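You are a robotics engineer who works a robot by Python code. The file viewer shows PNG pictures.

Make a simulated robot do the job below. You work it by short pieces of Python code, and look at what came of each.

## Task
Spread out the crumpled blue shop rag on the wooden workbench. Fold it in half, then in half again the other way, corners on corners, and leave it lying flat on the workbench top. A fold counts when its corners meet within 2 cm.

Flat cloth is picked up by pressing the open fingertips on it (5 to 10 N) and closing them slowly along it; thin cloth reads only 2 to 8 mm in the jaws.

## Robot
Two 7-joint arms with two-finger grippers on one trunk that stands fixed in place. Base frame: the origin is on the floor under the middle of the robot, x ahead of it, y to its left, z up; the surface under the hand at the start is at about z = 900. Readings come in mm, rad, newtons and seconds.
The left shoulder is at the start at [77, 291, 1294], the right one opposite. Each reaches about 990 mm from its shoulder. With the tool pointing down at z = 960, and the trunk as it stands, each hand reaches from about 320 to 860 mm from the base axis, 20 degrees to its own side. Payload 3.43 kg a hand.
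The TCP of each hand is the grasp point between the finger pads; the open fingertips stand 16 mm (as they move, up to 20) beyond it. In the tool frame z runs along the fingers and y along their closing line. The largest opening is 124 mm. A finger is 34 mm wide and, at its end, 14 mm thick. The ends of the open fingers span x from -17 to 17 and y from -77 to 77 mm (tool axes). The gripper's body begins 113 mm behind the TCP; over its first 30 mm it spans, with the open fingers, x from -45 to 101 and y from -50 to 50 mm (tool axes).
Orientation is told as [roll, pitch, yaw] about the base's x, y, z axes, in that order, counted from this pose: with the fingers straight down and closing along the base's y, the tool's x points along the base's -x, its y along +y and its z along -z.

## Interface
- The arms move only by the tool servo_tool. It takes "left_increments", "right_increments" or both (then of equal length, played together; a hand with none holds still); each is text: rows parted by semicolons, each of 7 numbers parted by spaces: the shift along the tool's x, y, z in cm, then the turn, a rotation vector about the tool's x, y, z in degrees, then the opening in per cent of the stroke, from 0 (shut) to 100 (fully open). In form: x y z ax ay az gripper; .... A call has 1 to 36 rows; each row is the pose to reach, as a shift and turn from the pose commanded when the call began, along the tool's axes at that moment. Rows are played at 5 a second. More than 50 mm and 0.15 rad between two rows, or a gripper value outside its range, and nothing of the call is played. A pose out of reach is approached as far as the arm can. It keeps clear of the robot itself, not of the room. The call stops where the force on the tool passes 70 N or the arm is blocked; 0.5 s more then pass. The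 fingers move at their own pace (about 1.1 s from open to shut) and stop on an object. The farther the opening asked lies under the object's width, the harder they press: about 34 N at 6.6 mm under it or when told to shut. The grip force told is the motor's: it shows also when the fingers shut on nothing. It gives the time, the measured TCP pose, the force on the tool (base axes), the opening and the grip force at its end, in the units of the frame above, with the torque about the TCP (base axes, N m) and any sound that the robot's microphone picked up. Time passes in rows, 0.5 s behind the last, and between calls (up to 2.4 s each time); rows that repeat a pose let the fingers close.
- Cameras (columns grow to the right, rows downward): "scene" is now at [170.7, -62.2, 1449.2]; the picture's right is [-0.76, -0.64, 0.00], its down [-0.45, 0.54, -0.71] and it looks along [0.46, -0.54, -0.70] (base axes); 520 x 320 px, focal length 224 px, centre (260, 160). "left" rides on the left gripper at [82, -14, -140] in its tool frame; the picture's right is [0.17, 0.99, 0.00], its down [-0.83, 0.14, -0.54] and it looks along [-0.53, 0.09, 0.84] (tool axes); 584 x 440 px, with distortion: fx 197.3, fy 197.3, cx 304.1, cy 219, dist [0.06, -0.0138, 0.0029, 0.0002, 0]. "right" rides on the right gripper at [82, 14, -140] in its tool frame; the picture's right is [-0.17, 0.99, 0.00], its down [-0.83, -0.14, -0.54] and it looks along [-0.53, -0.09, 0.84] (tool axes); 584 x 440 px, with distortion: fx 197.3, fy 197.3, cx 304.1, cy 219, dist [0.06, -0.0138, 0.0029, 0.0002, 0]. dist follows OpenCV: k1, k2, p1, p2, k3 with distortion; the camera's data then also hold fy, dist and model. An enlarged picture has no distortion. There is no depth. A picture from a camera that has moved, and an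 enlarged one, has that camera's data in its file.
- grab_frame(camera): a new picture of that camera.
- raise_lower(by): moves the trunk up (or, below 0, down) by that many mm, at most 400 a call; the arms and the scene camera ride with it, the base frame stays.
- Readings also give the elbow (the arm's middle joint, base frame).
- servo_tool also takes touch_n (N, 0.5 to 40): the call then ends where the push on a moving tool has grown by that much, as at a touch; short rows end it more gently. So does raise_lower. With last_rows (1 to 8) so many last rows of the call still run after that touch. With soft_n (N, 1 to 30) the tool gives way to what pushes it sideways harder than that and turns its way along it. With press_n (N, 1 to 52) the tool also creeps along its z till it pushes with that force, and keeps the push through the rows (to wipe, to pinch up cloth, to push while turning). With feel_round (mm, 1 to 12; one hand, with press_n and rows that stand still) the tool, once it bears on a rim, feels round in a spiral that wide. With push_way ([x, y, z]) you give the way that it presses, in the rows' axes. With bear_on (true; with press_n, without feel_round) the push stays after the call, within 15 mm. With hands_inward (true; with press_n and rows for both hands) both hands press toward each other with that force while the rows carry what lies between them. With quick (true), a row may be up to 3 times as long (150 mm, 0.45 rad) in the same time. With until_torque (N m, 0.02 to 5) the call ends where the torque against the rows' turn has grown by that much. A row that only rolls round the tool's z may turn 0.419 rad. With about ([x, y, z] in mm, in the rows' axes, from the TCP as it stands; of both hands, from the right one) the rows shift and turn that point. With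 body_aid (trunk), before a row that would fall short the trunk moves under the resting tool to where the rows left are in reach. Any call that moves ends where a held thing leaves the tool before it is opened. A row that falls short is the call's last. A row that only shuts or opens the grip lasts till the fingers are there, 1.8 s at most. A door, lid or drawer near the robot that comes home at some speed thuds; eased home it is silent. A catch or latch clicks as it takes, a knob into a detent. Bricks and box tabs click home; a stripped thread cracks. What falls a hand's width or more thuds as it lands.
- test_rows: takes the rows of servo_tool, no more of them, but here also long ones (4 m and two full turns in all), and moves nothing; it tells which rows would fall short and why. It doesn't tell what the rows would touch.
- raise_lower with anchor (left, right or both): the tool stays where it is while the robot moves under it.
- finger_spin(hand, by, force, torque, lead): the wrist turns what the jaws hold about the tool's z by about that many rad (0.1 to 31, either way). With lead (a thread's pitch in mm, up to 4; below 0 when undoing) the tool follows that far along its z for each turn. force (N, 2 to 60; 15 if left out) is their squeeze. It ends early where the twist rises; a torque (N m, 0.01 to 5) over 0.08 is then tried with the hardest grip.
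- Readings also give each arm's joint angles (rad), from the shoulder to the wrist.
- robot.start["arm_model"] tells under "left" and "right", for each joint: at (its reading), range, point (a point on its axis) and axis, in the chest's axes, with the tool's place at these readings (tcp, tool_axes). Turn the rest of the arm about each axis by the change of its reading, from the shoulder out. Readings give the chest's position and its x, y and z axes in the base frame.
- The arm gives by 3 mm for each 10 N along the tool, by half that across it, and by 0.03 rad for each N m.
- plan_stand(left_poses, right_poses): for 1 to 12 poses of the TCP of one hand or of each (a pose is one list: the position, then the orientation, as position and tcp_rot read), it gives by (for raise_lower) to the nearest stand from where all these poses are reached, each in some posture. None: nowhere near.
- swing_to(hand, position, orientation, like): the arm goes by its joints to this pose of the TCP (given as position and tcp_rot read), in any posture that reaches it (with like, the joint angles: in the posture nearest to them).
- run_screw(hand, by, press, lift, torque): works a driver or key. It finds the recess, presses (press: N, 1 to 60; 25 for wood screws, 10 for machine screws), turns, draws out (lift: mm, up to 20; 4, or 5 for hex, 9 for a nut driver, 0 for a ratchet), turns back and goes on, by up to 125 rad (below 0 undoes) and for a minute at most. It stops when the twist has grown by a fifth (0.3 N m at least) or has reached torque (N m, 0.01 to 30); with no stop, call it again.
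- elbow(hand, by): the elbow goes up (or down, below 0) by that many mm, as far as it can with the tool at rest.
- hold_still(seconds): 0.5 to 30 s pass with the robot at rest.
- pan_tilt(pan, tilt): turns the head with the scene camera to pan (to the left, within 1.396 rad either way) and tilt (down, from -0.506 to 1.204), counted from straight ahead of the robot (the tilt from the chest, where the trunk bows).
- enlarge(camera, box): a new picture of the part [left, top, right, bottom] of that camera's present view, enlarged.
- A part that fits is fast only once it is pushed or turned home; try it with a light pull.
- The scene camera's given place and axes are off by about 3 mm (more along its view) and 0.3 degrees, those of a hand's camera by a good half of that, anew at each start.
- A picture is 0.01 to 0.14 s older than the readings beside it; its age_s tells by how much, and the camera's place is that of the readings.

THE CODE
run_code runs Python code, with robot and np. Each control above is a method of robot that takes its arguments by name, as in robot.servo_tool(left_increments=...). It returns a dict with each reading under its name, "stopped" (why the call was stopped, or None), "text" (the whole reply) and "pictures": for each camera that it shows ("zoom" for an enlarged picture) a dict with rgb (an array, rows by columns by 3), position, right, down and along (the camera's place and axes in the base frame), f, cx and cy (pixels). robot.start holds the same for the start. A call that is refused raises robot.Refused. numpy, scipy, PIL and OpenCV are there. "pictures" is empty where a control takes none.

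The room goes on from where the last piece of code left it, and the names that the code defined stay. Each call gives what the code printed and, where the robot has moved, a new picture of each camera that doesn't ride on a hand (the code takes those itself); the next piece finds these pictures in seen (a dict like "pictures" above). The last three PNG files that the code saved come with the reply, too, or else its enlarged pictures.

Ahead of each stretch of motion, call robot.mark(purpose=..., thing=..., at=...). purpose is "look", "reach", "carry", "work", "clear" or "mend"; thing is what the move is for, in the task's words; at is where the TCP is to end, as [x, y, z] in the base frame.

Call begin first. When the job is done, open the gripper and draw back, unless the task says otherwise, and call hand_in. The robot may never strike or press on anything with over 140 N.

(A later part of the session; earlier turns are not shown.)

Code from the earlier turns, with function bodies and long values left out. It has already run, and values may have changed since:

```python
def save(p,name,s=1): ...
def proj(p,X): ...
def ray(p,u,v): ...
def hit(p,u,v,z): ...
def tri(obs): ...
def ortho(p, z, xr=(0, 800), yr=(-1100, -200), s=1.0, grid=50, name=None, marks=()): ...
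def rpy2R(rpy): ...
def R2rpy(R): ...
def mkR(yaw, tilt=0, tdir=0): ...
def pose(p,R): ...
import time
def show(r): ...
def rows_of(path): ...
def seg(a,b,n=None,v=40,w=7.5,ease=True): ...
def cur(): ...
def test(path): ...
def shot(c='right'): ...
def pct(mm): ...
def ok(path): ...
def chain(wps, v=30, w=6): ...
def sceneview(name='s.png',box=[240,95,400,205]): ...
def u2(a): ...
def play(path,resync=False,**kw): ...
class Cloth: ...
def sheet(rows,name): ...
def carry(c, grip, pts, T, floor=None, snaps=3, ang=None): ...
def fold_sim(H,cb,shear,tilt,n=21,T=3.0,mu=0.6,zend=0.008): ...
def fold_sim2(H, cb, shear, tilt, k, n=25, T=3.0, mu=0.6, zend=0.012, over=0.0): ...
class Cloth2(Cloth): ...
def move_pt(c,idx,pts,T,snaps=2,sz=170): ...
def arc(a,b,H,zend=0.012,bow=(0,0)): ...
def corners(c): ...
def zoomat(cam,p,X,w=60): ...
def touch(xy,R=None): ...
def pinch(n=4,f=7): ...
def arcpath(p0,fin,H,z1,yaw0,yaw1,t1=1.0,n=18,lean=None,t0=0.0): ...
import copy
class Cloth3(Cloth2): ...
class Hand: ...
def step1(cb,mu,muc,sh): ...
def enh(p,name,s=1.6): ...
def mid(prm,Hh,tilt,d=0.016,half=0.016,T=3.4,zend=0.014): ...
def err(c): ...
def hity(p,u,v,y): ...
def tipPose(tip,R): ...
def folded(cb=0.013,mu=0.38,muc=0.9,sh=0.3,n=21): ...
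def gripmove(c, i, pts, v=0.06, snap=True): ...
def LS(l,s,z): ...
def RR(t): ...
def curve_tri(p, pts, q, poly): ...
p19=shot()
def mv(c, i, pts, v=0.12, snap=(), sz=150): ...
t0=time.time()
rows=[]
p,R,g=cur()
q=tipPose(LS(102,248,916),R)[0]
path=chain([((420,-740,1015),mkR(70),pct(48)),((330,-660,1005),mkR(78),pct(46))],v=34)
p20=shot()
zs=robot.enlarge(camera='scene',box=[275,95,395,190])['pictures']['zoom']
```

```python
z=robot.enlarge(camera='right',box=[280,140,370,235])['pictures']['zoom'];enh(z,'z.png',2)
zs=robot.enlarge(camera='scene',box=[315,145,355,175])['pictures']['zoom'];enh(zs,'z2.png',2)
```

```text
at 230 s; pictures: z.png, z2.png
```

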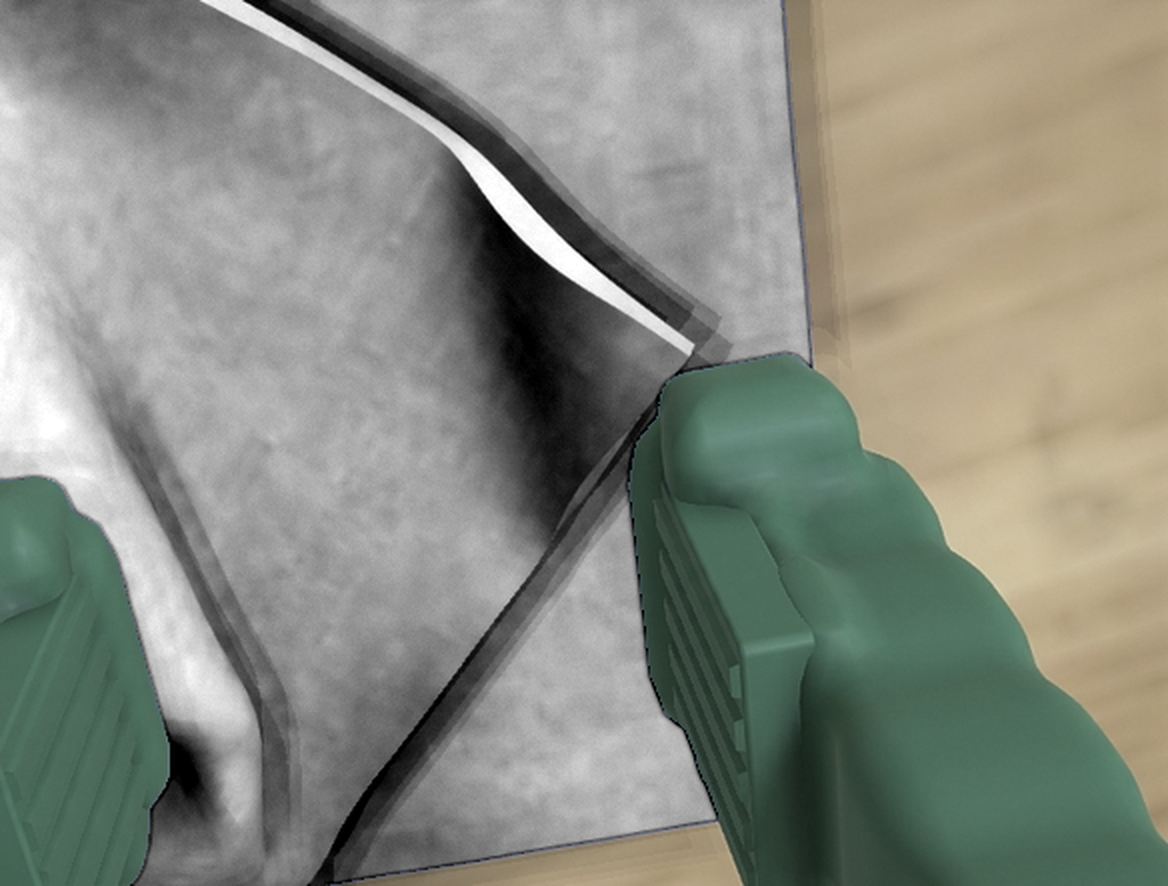

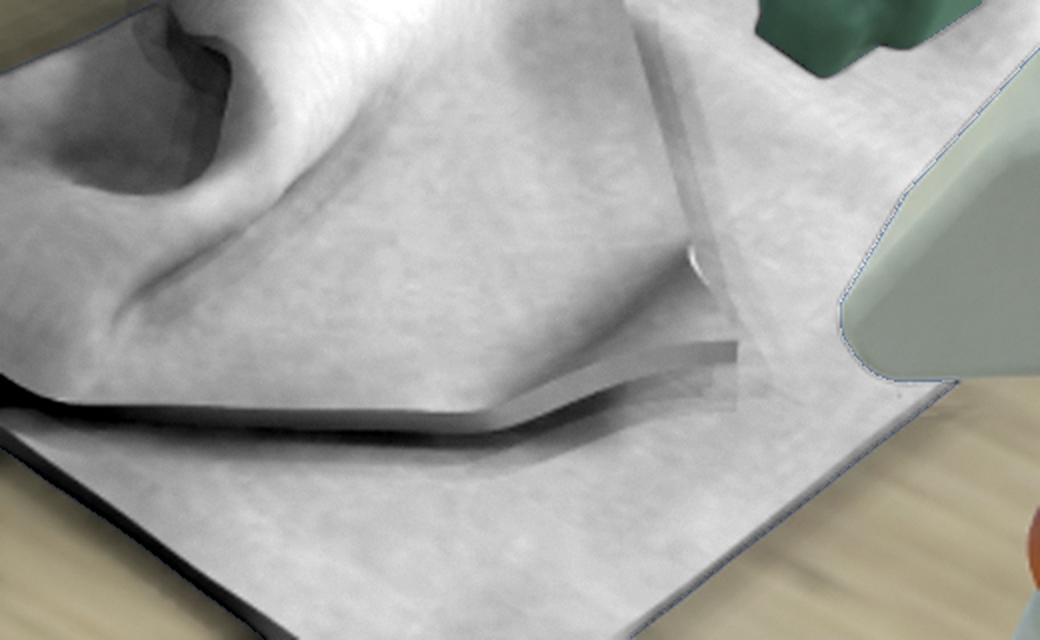

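```python
tipA,e=tri([(zs,737/2,350/2),(z,692/2,350/2)]);print(tipA,e)
k1=tri([(zs,688/2,243/2),(z,455/2,140/2)]);k2=tri([(zs,490/2,418/2),(z,548/2,555/2)]);print(k1,k2)
print(hit(z,455/2,140/2,907),hit(z,548/2,555/2,907))
```

```text
[ 292.93772117 -644.29123541  924.0502465 ] [array([-1.8, -0.8]), array([ 2.1, -1.1])]
(array([ 312.48143846, -675.9981728 ,  911.61570819]), [array([-1.1, -0.6]), array([ 1.4, -0.7])]) (array([ 319.29252768, -618.06381516,  912.62853454]), [array([-3.8, -2.1]), array([ 4.2, -2.2])])
[ 313.17031517 -674.73820026  907.        ] [ 321.16504749 -614.93565352  907.        ]
at 230 s; pictures: none, as the robot has not moved
```

```python
Rg=mkR(83)
robot.mark(purpose='reach',thing='upper near corner of the blue shop rag',at=[301,-644.5,927])
r=play(chain([((304,-646,965),Rg,pct(38)),((301,-644.5,946),Rg,pct(38))],v=26))
path=seg(cur(),((301,-644.5,931),Rg,pct(38)),n=3,ease=False)+seg(((301,-644.5,931),Rg,pct(38)),((301,-644.5,923),Rg,pct(38)),n=3,ease=False)
r=play(path,touch_n=2)
z=robot.enlarge(camera='right',box=[230,140,380,250])['pictures']['zoom'];save(z,'z0.png',1.5)
p,R,g=cur();d=np.r_[u2(-7),0]
path=[(p+d*2.1*(i+1)+[0,0,0.1*(i+1)],R,pct(38-4.2*(i+1))) for i in range(8)]
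path+=[(path[-1][0],R,0)]
r=play(path)
z=robot.enlarge(camera='right',box=[230,140,380,250])['pictures']['zoom'];save(z,'z.png',1.5)
zs=robot.enlarge(camera='scene',box=[315,145,355,175])['pictures']['zoom'];save(zs,'z2.png',1.5)
```

```text
t 230.9 pos [300.0, -644.3, 945.8] rot [-0.1 -0.1 83.1] F [0.1, -0.5, 0.9] open 37.7 grip 0.1 stopped None
  q [0.639, 2.005, -0.749, 2.054, -0.88, 0.14, 0.454] elbow [80.7, -652.6, 1440.0] chest [58.8, 0.5, 1305.2]
   ["right joints allow a turn about the tool's z of: [2.618, -3.665]"]
t 232.8 pos [299.4, -643.5, 924.8] rot [-0.2 -0.1 83.1] F [0.5, -0.2, 1.2] open 37.7 grip 0.0 stopped stopped in row 6 (right hand): the force on the tool changed by as much as was asked; the commanded pose now lies on the row's line, as far along as the tool got
  q [0.618, 1.963, -0.757, 2.035, -0.866, 0.101, 0.443] elbow [80.9, -653.1, 1426.3] chest [57.6, -0.0, 1303.9]
   ["right joints allow a turn about the tool's z of: [2.618, -3.665]", "stopped in row 6 (right hand): the force on the tool changed by as much as was asked; the commanded pose now lies on the row's line, as far along as the tool got"]
t 239.8 pos [317.5, -644.4, 927.3] rot [-0.2  0.2 83. ] F [0.3, 0.9, -0.2] open 2.8 grip 9.8 stopped None
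  q [0.583, 1.925, -0.67, 1.998, -0.927, 0.103, 0.445] elbow [91.9, -660.6, 1411.5] chest [57.8, -0.1, 1303.9]
   ["right joints allow a turn about the tool's z of: [2.618, -3.665]"]
at 242 s; pictures: scene, z0.png, z.png, z2.png
```

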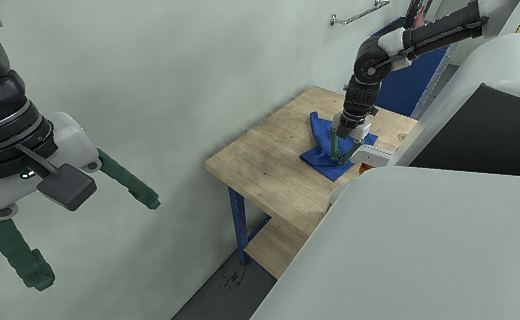

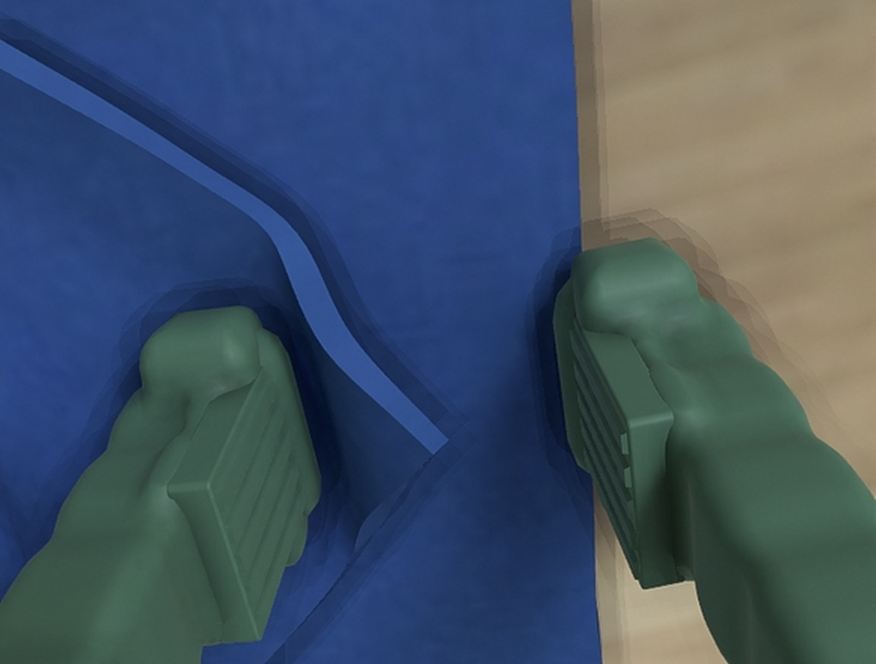

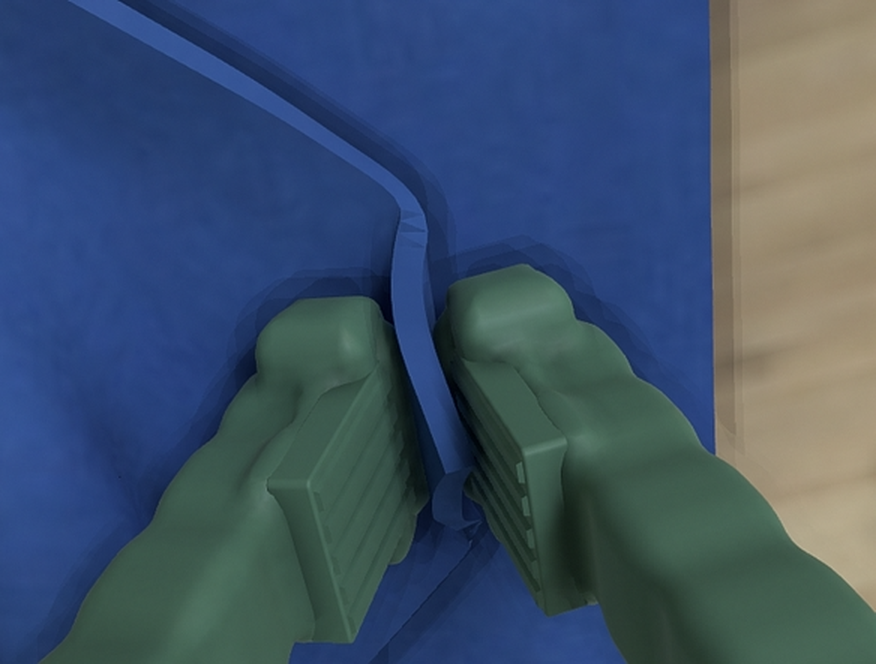

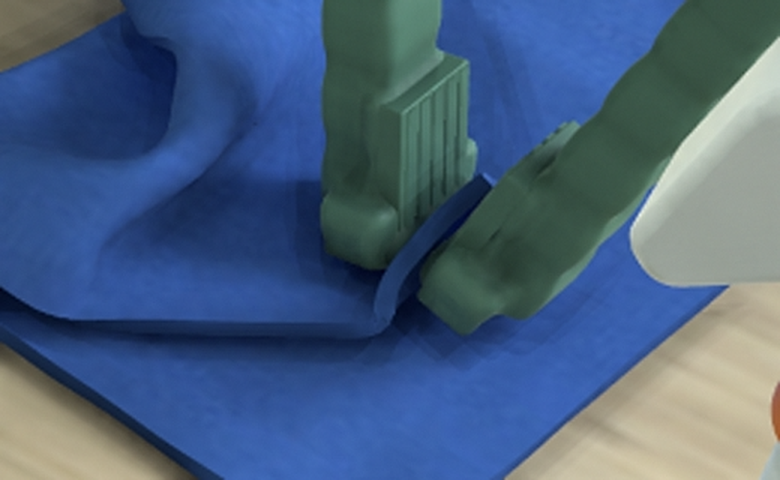

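```python
az=-8.5;Cc=np.array([292,-557.])-320*u2(az+90)
path=chain([tipPose(LS(243,48,940),mkR(84)),tipPose(LS(258,95,995),mkR(90)),tipPose(LS(278,170,1022),mkR(100)),tipPose(LS(293,248,990),mkR(112)),tipPose(LS(299,296,928),mkR(120))],v=24,w=5)
t=test(path);print(len(path))
robot.mark(purpose='mend',thing='blue shop rag: open out the rolled near half',at=path[-1][0].tolist())
r=play(path)
p21=shot();save(p21,'r.png',2)
zs=robot.enlarge(camera='scene',box=[255,95,395,190])['pictures']['zoom'];save(zs,'z2.png',2)
ortho(zs,905,name='o1.png',xr=(230,660),yr=(-950,-520),s=2.2,grid=50)
```

```text
TEST every row is in reach
18
t 249.2 pos [581.4, -619.3, 948.3] rot [1.000e-01 0.000e+00 1.197e+02] F [0.2, -0.3, 0.3] open 2.8 grip 10.1 stopped None
  q [-0.538, 2.361, 0.241, 1.323, -0.733, 0.574, 0.012] elbow [329.1, -557.7, 1417.7] chest [58.0, -0.1, 1303.9]
   ["right joints allow a turn about the tool's z of: [3.316, -3.316]"]
at 251 s; pictures: scene, r.png, z2.png, o1.png
```

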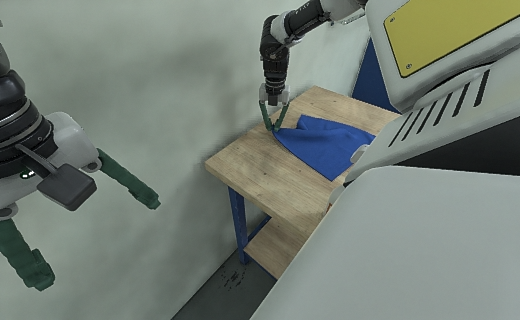

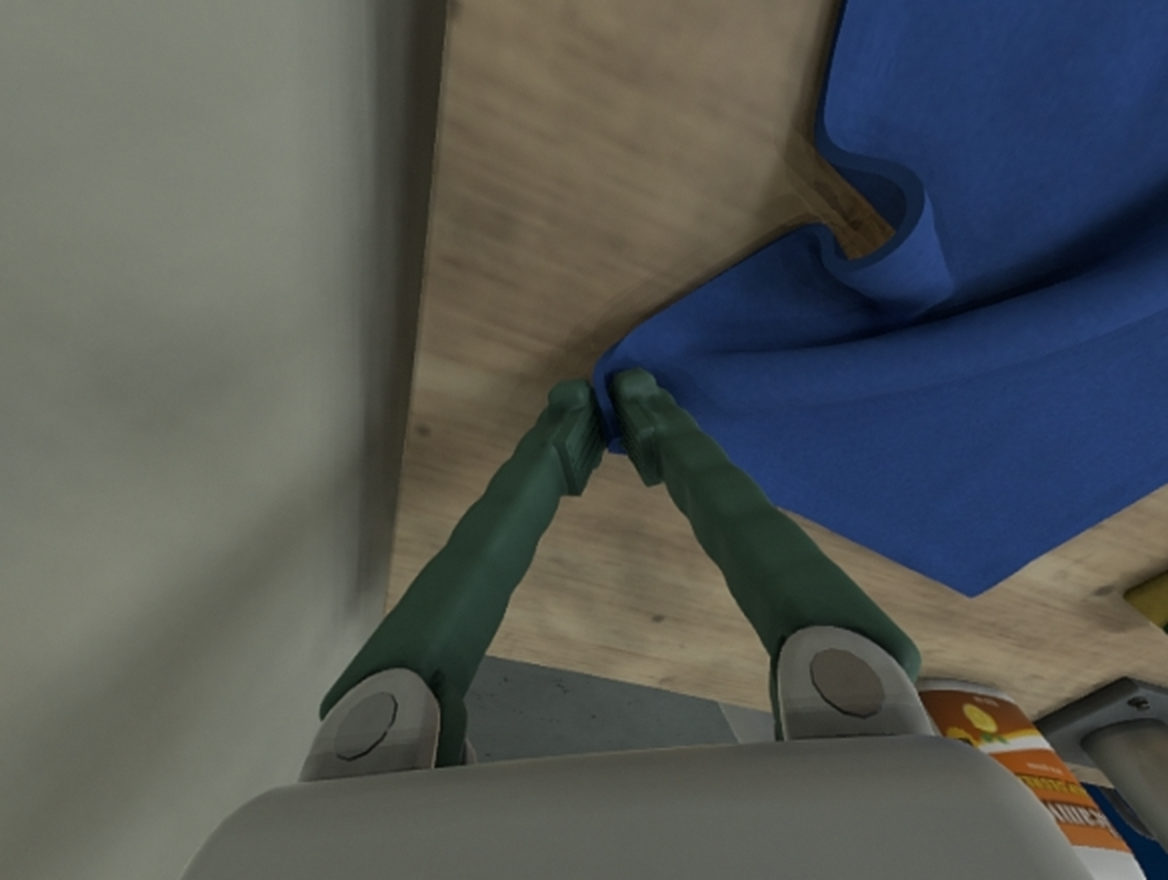

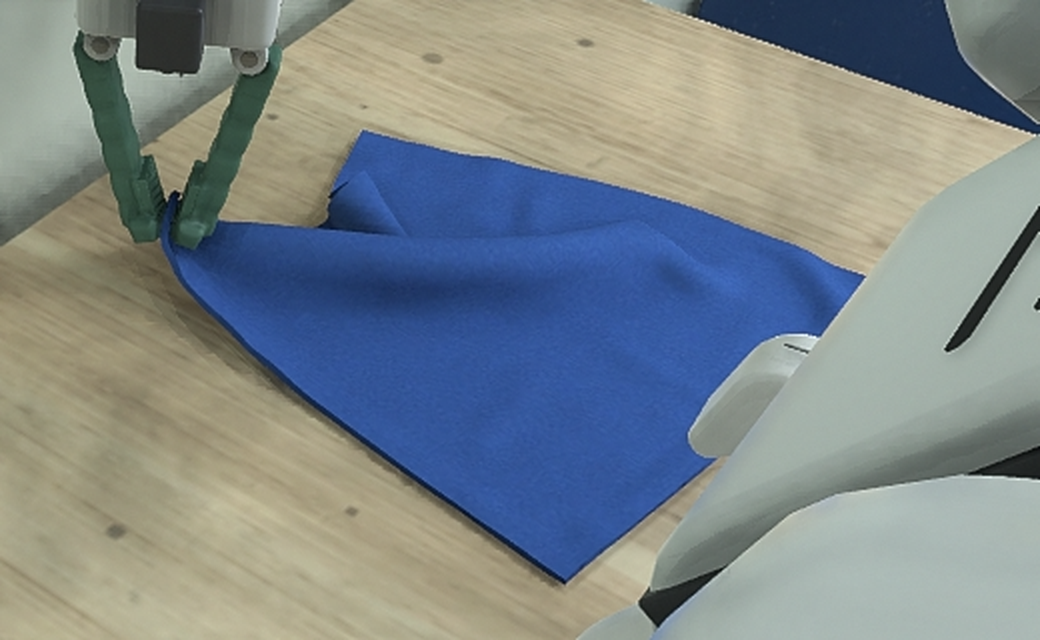

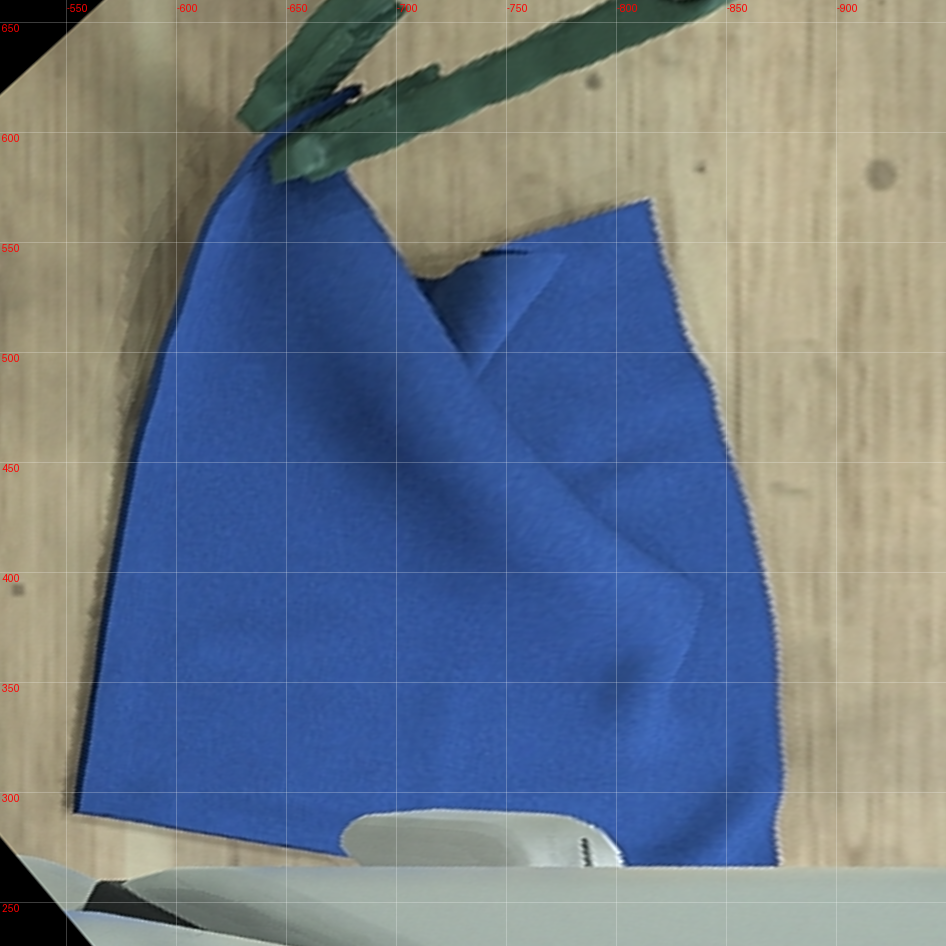

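```python
path=chain([tipPose(LS(294,268,975),mkR(110)),tipPose(LS(284,215,1020),mkR(96)),tipPose(LS(280,160,1032),mkR(80)),tipPose(LS(285,108,1012),mkR(62)),tipPose(LS(294,62,962),mkR(44,4,172))],v=22,w=5.5)
t=test(path);print(len(path))
robot.mark(purpose='work',thing='first fold of the blue shop rag: far left corner onto near left corner',at=list(tipPose(LS(299,26,918),mkR(37))[0]))
r=play(path)
p21=shot();save(p21,'r.png',2)
zs=robot.enlarge(camera='scene',box=[275,100,385,190])['pictures']['zoom'];save(zs,'z2.png',2)
ortho(p21,905,name='o1.png',xr=(230,600),yr=(-900,-500),s=2.4,grid=50)
```

```text
TEST every row is in reach
18
t 258.7 pos [350.0, -588.9, 983.8] rot [ 3.2  2.5 43.9] F [0.8, -0.3, 0.3] open 2.8 grip 9.4 stopped None
  q [0.384, 1.899, -0.185, 2.056, -1.225, 0.201, 1.299] elbow [119.3, -659.0, 1409.2] chest [59.2, 0.3, 1303.2]
   ["right joints allow a turn about the tool's z of: [1.745, -4.363]"]
at 259 s; pictures: scene, r.png, z2.png, o1.png
```

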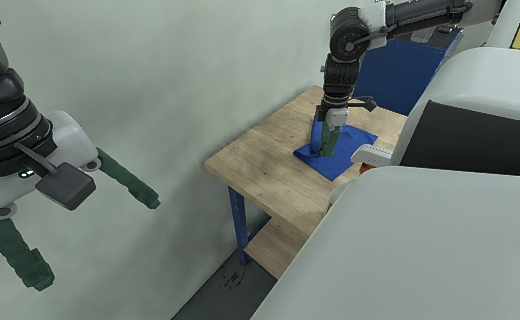

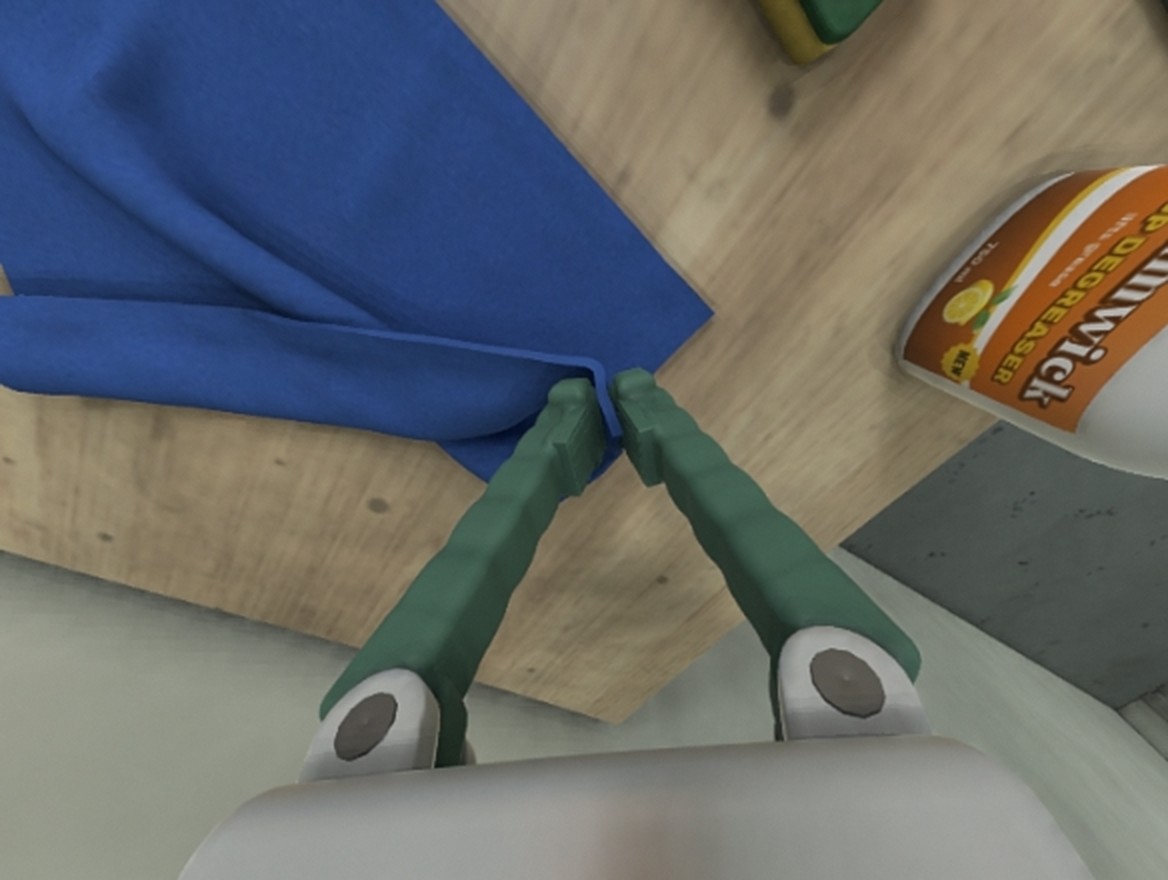

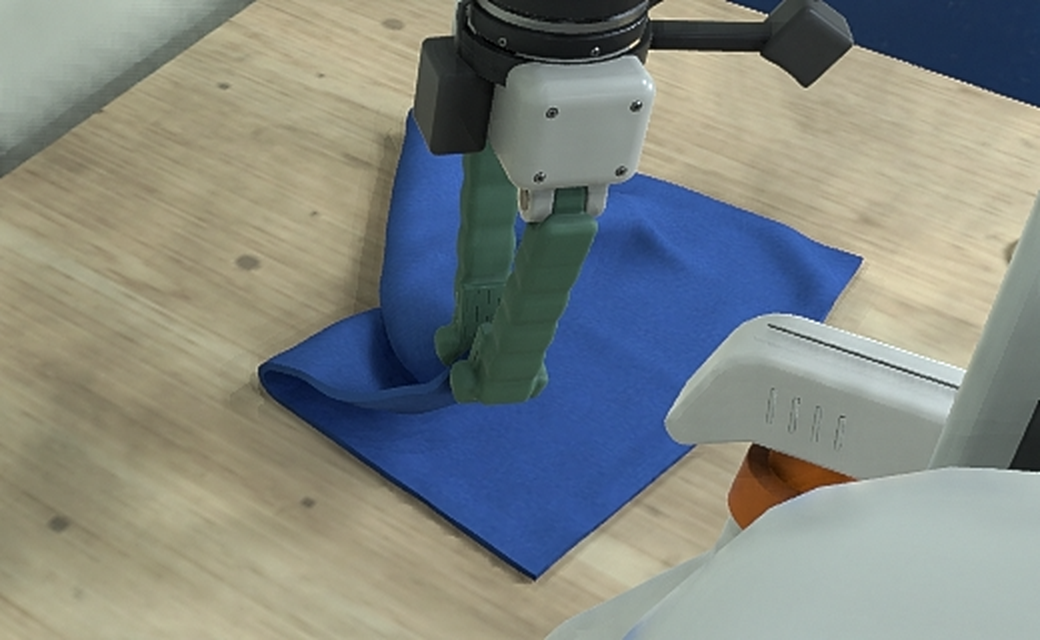

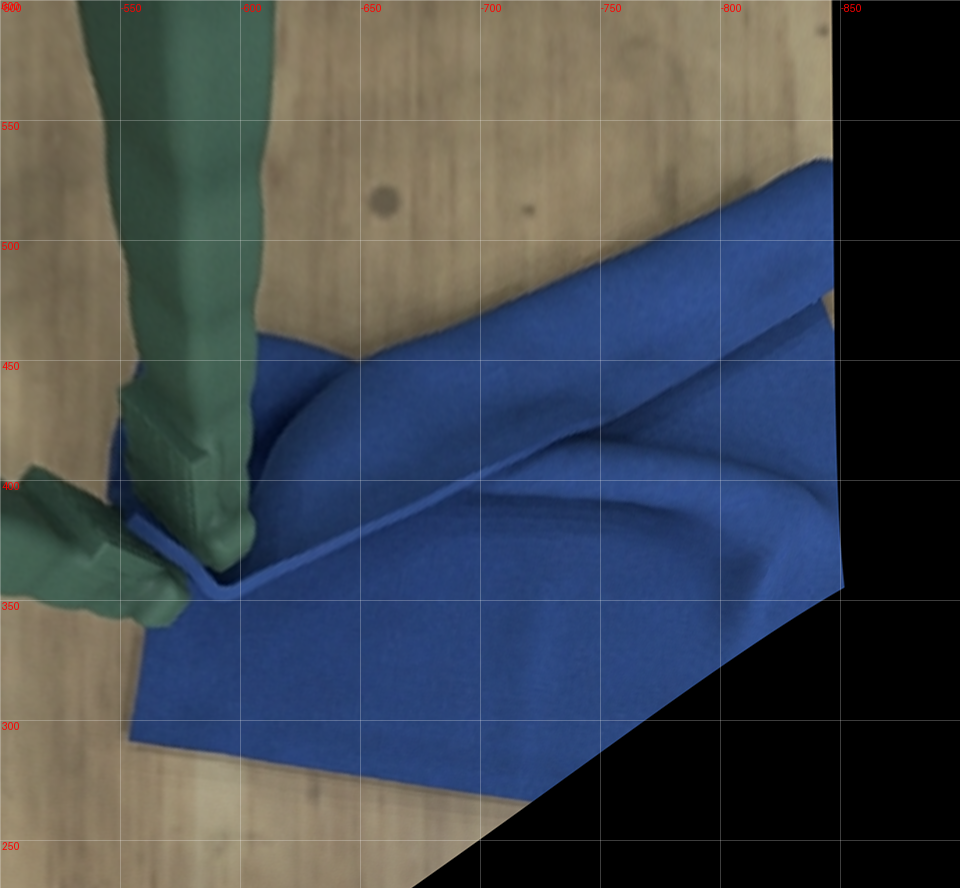

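```python
ps=shot('scene'); pr=shot('right')
print(ps['position'],pr['position'])
save(ps,'s.png',2); save(pr,'r.png',2)
```

```text
[ 171.   -62.3 1448.7] [ 290.6 -637.5 1126.9]
at 259 s; pictures: s.png, r.png
```

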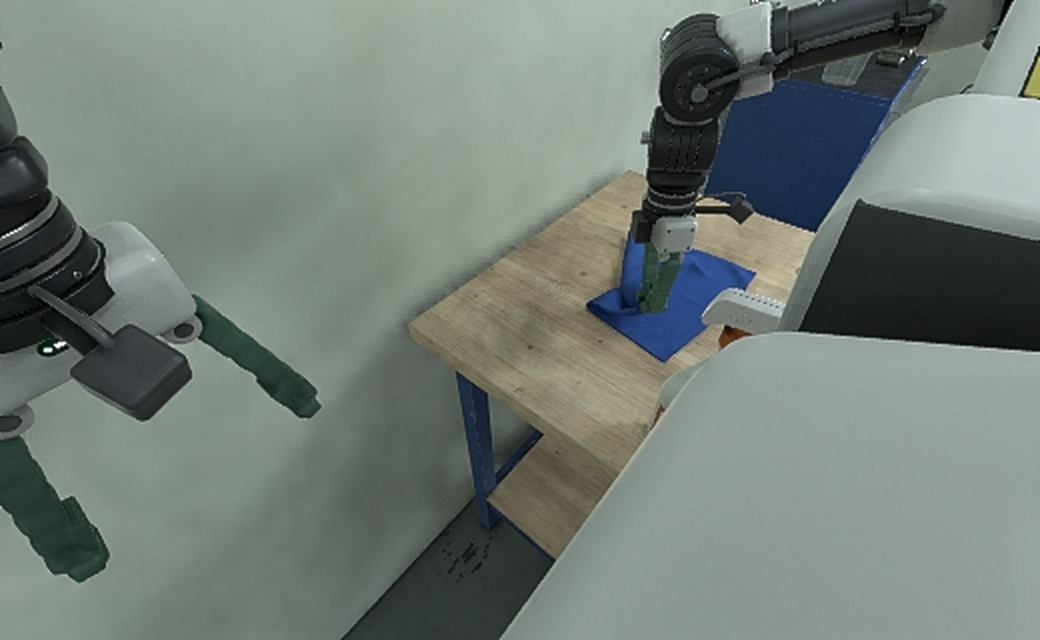

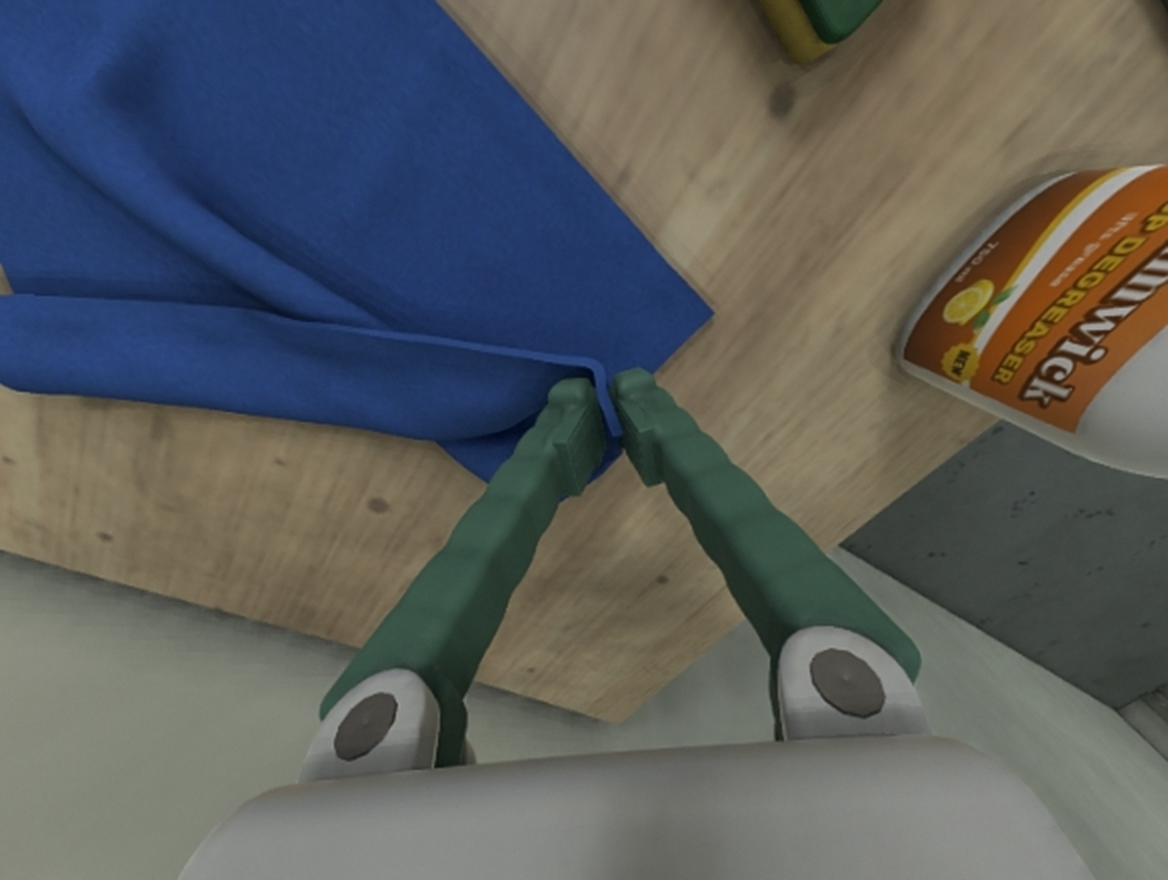

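```python
z=sceneview('s.png',[285,105,385,185])
z2=robot.enlarge(camera='right',box=[0,60,160,240])['pictures']['zoom'];save(z2,'r.png',1.5)
ortho(pr,903,xr=(200,650),yr=(-950,-500),s=2,name='o.png')
```

```text
at 259 s; pictures: s.png, r.png, o.png
```

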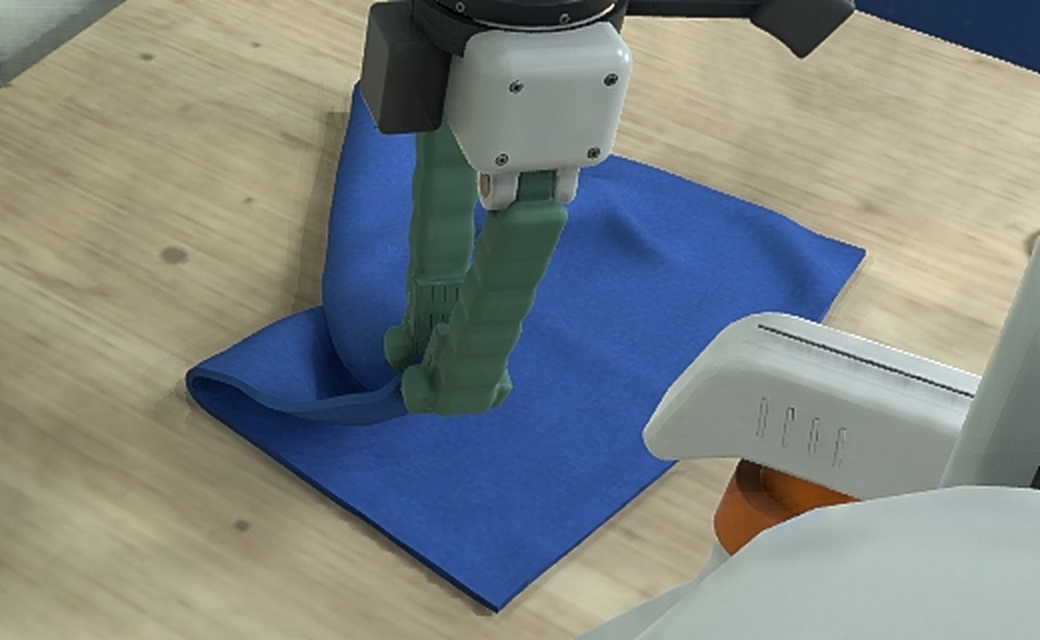

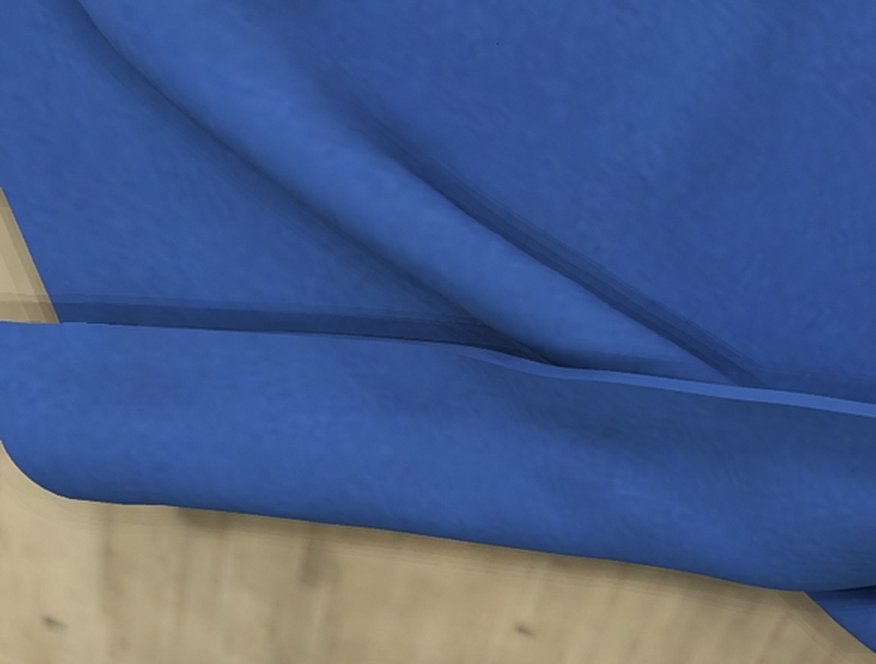

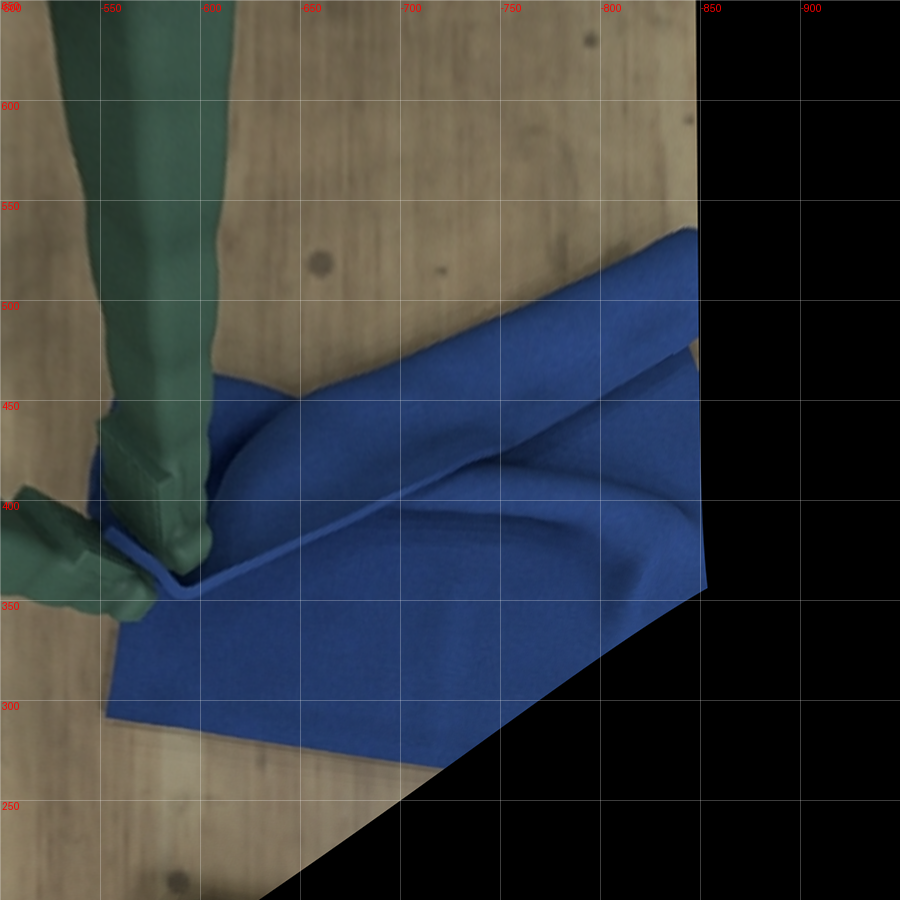

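```python
import time
ortho(z,903,xr=(200,650),yr=(-950,-500),s=2,name='o.png')
def toLS(P):
    d=np.array(P[:2])-Cc;return np.round([d@u2(az+90),d@u2(az)],1)
for nm,uv in dict(C=(865,250),e1=(775,207),e2=(610,155),D=(498,610),F=(190,385)).items():
    P=hit(z,uv[0]/2,uv[1]/2,903);print(nm,P.round(),toLS(P))
print(z['rgb'].shape)
```

```text
C [ 260. -877.  903.] [-1.4 16. ]
e1 [ 307. -882.  903.] [ 0.2 62.6]
e2 [ 388. -871.  903.] [ 24.  141.8]
D [ 290. -557.  903.] [319.8  -2.1]
F [ 456. -587.  903.] [314.7 166.6]
(320, 520, 3)
at 259 s; pictures: o.png
```

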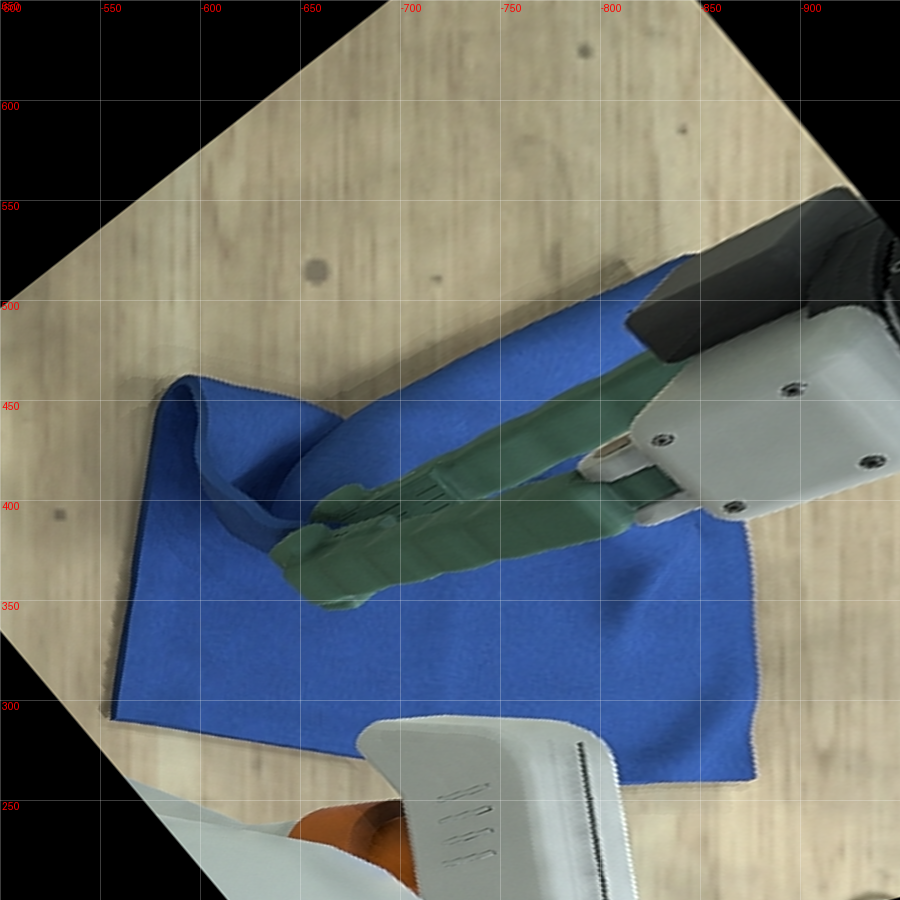

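```python
Rf=mkR(38,4,172)
w1=tipPose(LS(297,40,945),mkR(41,4,172)); w2=tipPose(LS(299,26,919),Rf)
robot.mark(purpose='work',thing='blue shop rag: first fold, corner onto corner',at=[float(v) for v in w2[0]])
path=chain([w1,w2],v=12,w=3)
r=play(path)
pr=shot('right');save(pr,'r.png',2)
z=sceneview('s.png',[285,105,385,185])
ortho(pr,903,xr=(200,650),yr=(-950,-500),s=2,name='o.png')
```

```text
t 260.9 pos [315.9, -579.3, 939.3] rot [ 2.6  2.9 38.1] F [0.3, 0.7, 0.7] open 2.8 grip 9.4 stopped None
  q [0.508, 1.855, -0.422, 2.138, -1.145, 0.077, 1.415] elbow [103.4, -660.9, 1390.1] chest [59.0, 0.4, 1303.2]
   ["right joints allow a turn about the tool's z of: [1.571, -4.538]"]
at 261 s; pictures: scene, r.png, s.png, o.png
```

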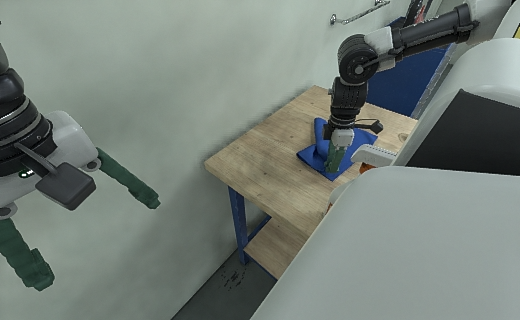

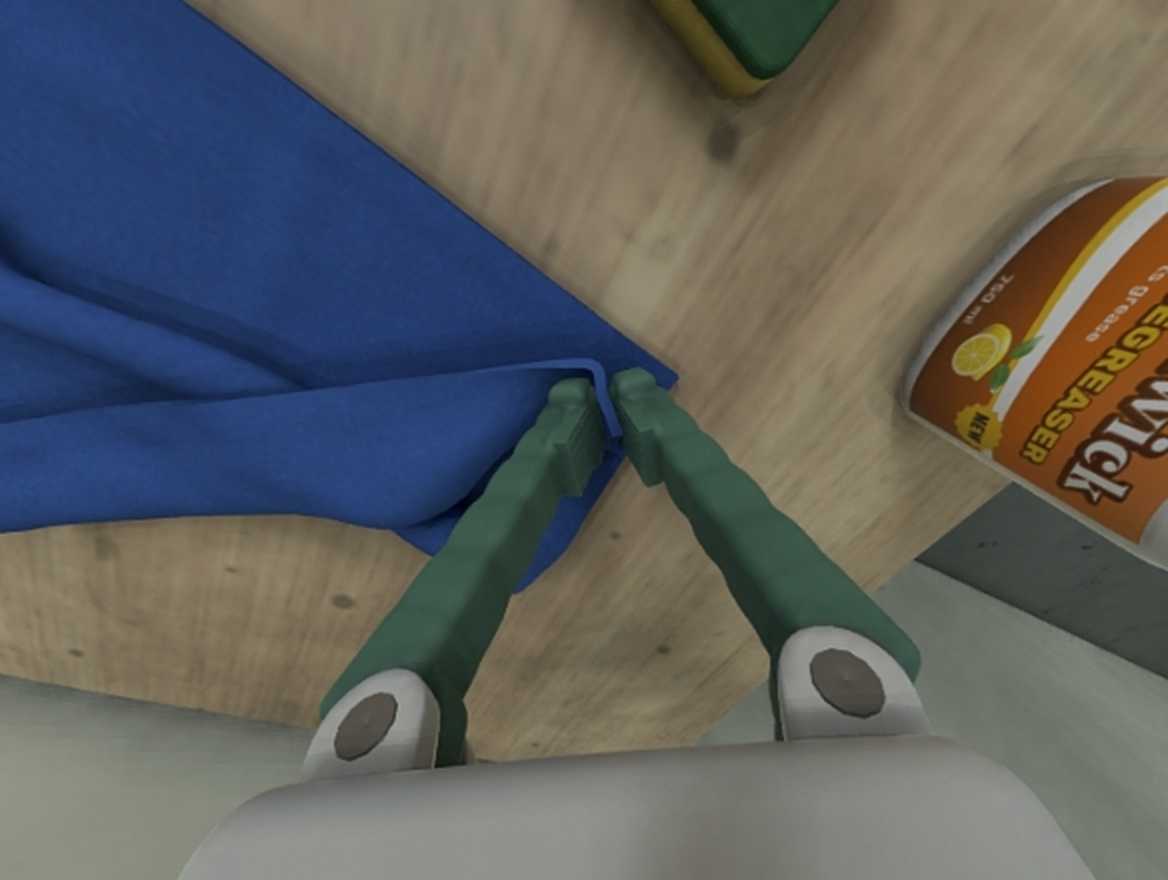

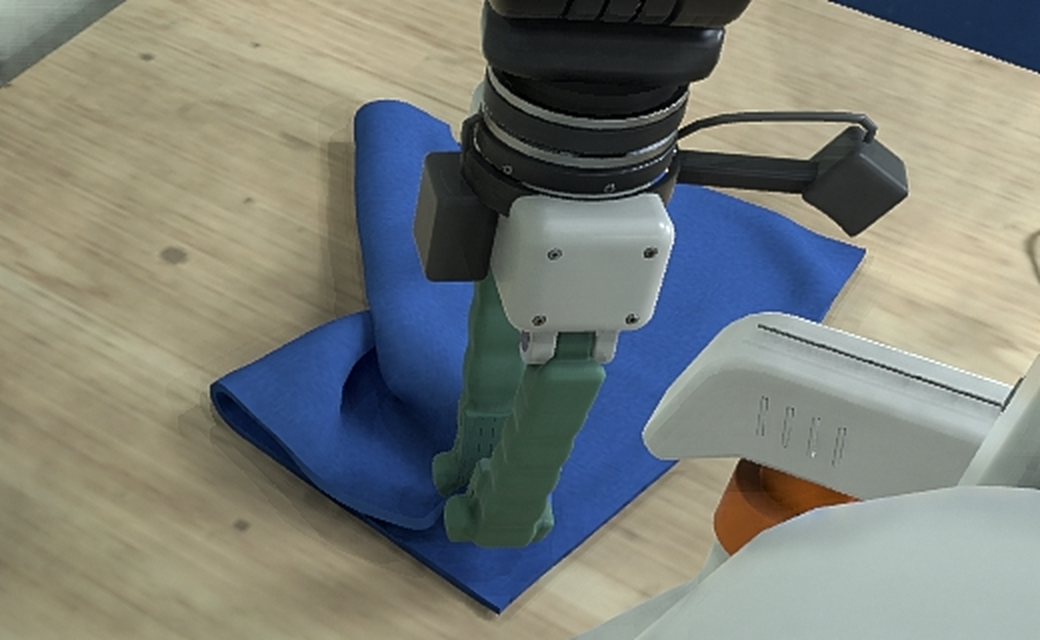

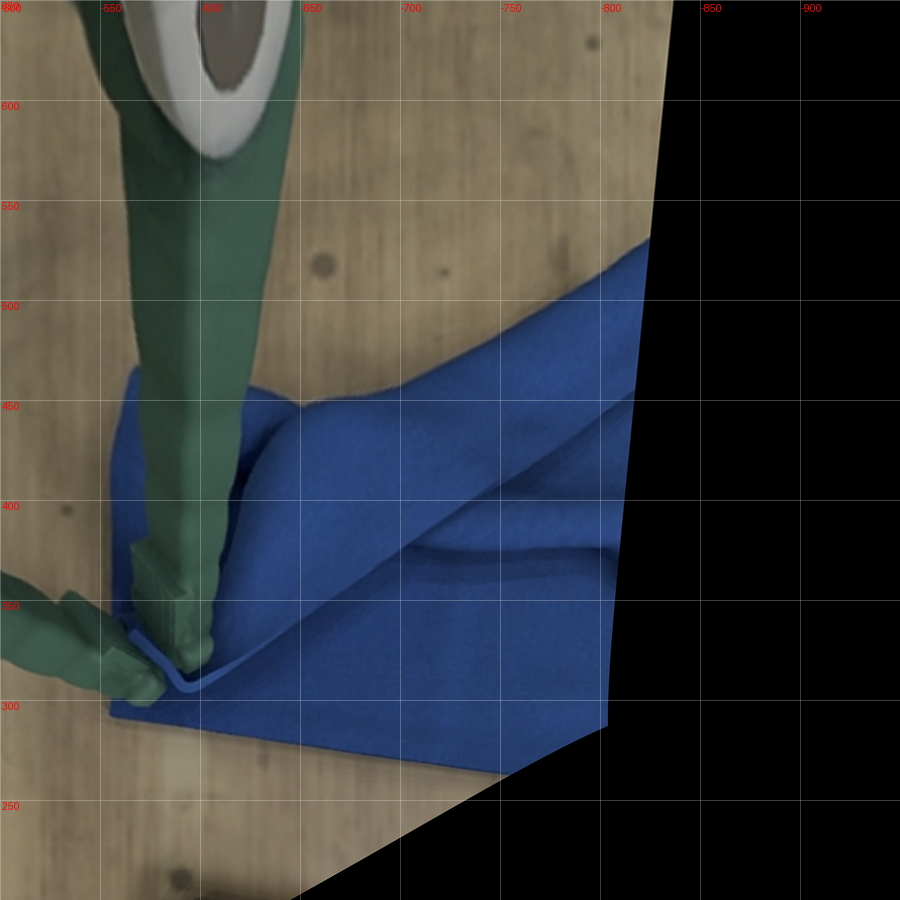

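```python
p,R,g=cur()
Ru=mkR(38)
d=u2(128)
tip=np.array(LS(299,26,0))[:2]
pA=np.r_[tip,932]
pB=np.r_[tip+d*8,931]
robot.mark(purpose='work',thing='blue shop rag: lay the corner down',at=[float(v) for v in pB])
path=seg(cur(),(pA,Ru,0),n=2,ease=False)+seg((pA,Ru,0),(pB,Ru,pct(40)),n=4,ease=False)+[(pB,Ru,pct(40))]
r=play(path)
pr=shot('right');save(pr,'r.png',2)
z=sceneview('s.png',[285,105,385,185])
zz=zoomat('right',pr,(305,-570,905),w=130);save(zz,'z.png',1.5)
```

```text
t 262.7 pos [309.0, -574.8, 931.9] rot [ 0.1  0.1 37.9] F [-0.3, -0.2, -0.2] open 39.7 grip 0.1 stopped None
  q [0.597, 1.906, -0.597, 2.208, -0.998, 0.005, 1.426] elbow [90.5, -659.2, 1405.8] chest [59.1, 0.4, 1303.2]
   ["right joints allow a turn about the tool's z of: [1.571, -4.538]"]
at 263 s; pictures: scene, r.png, s.png, z.png
```

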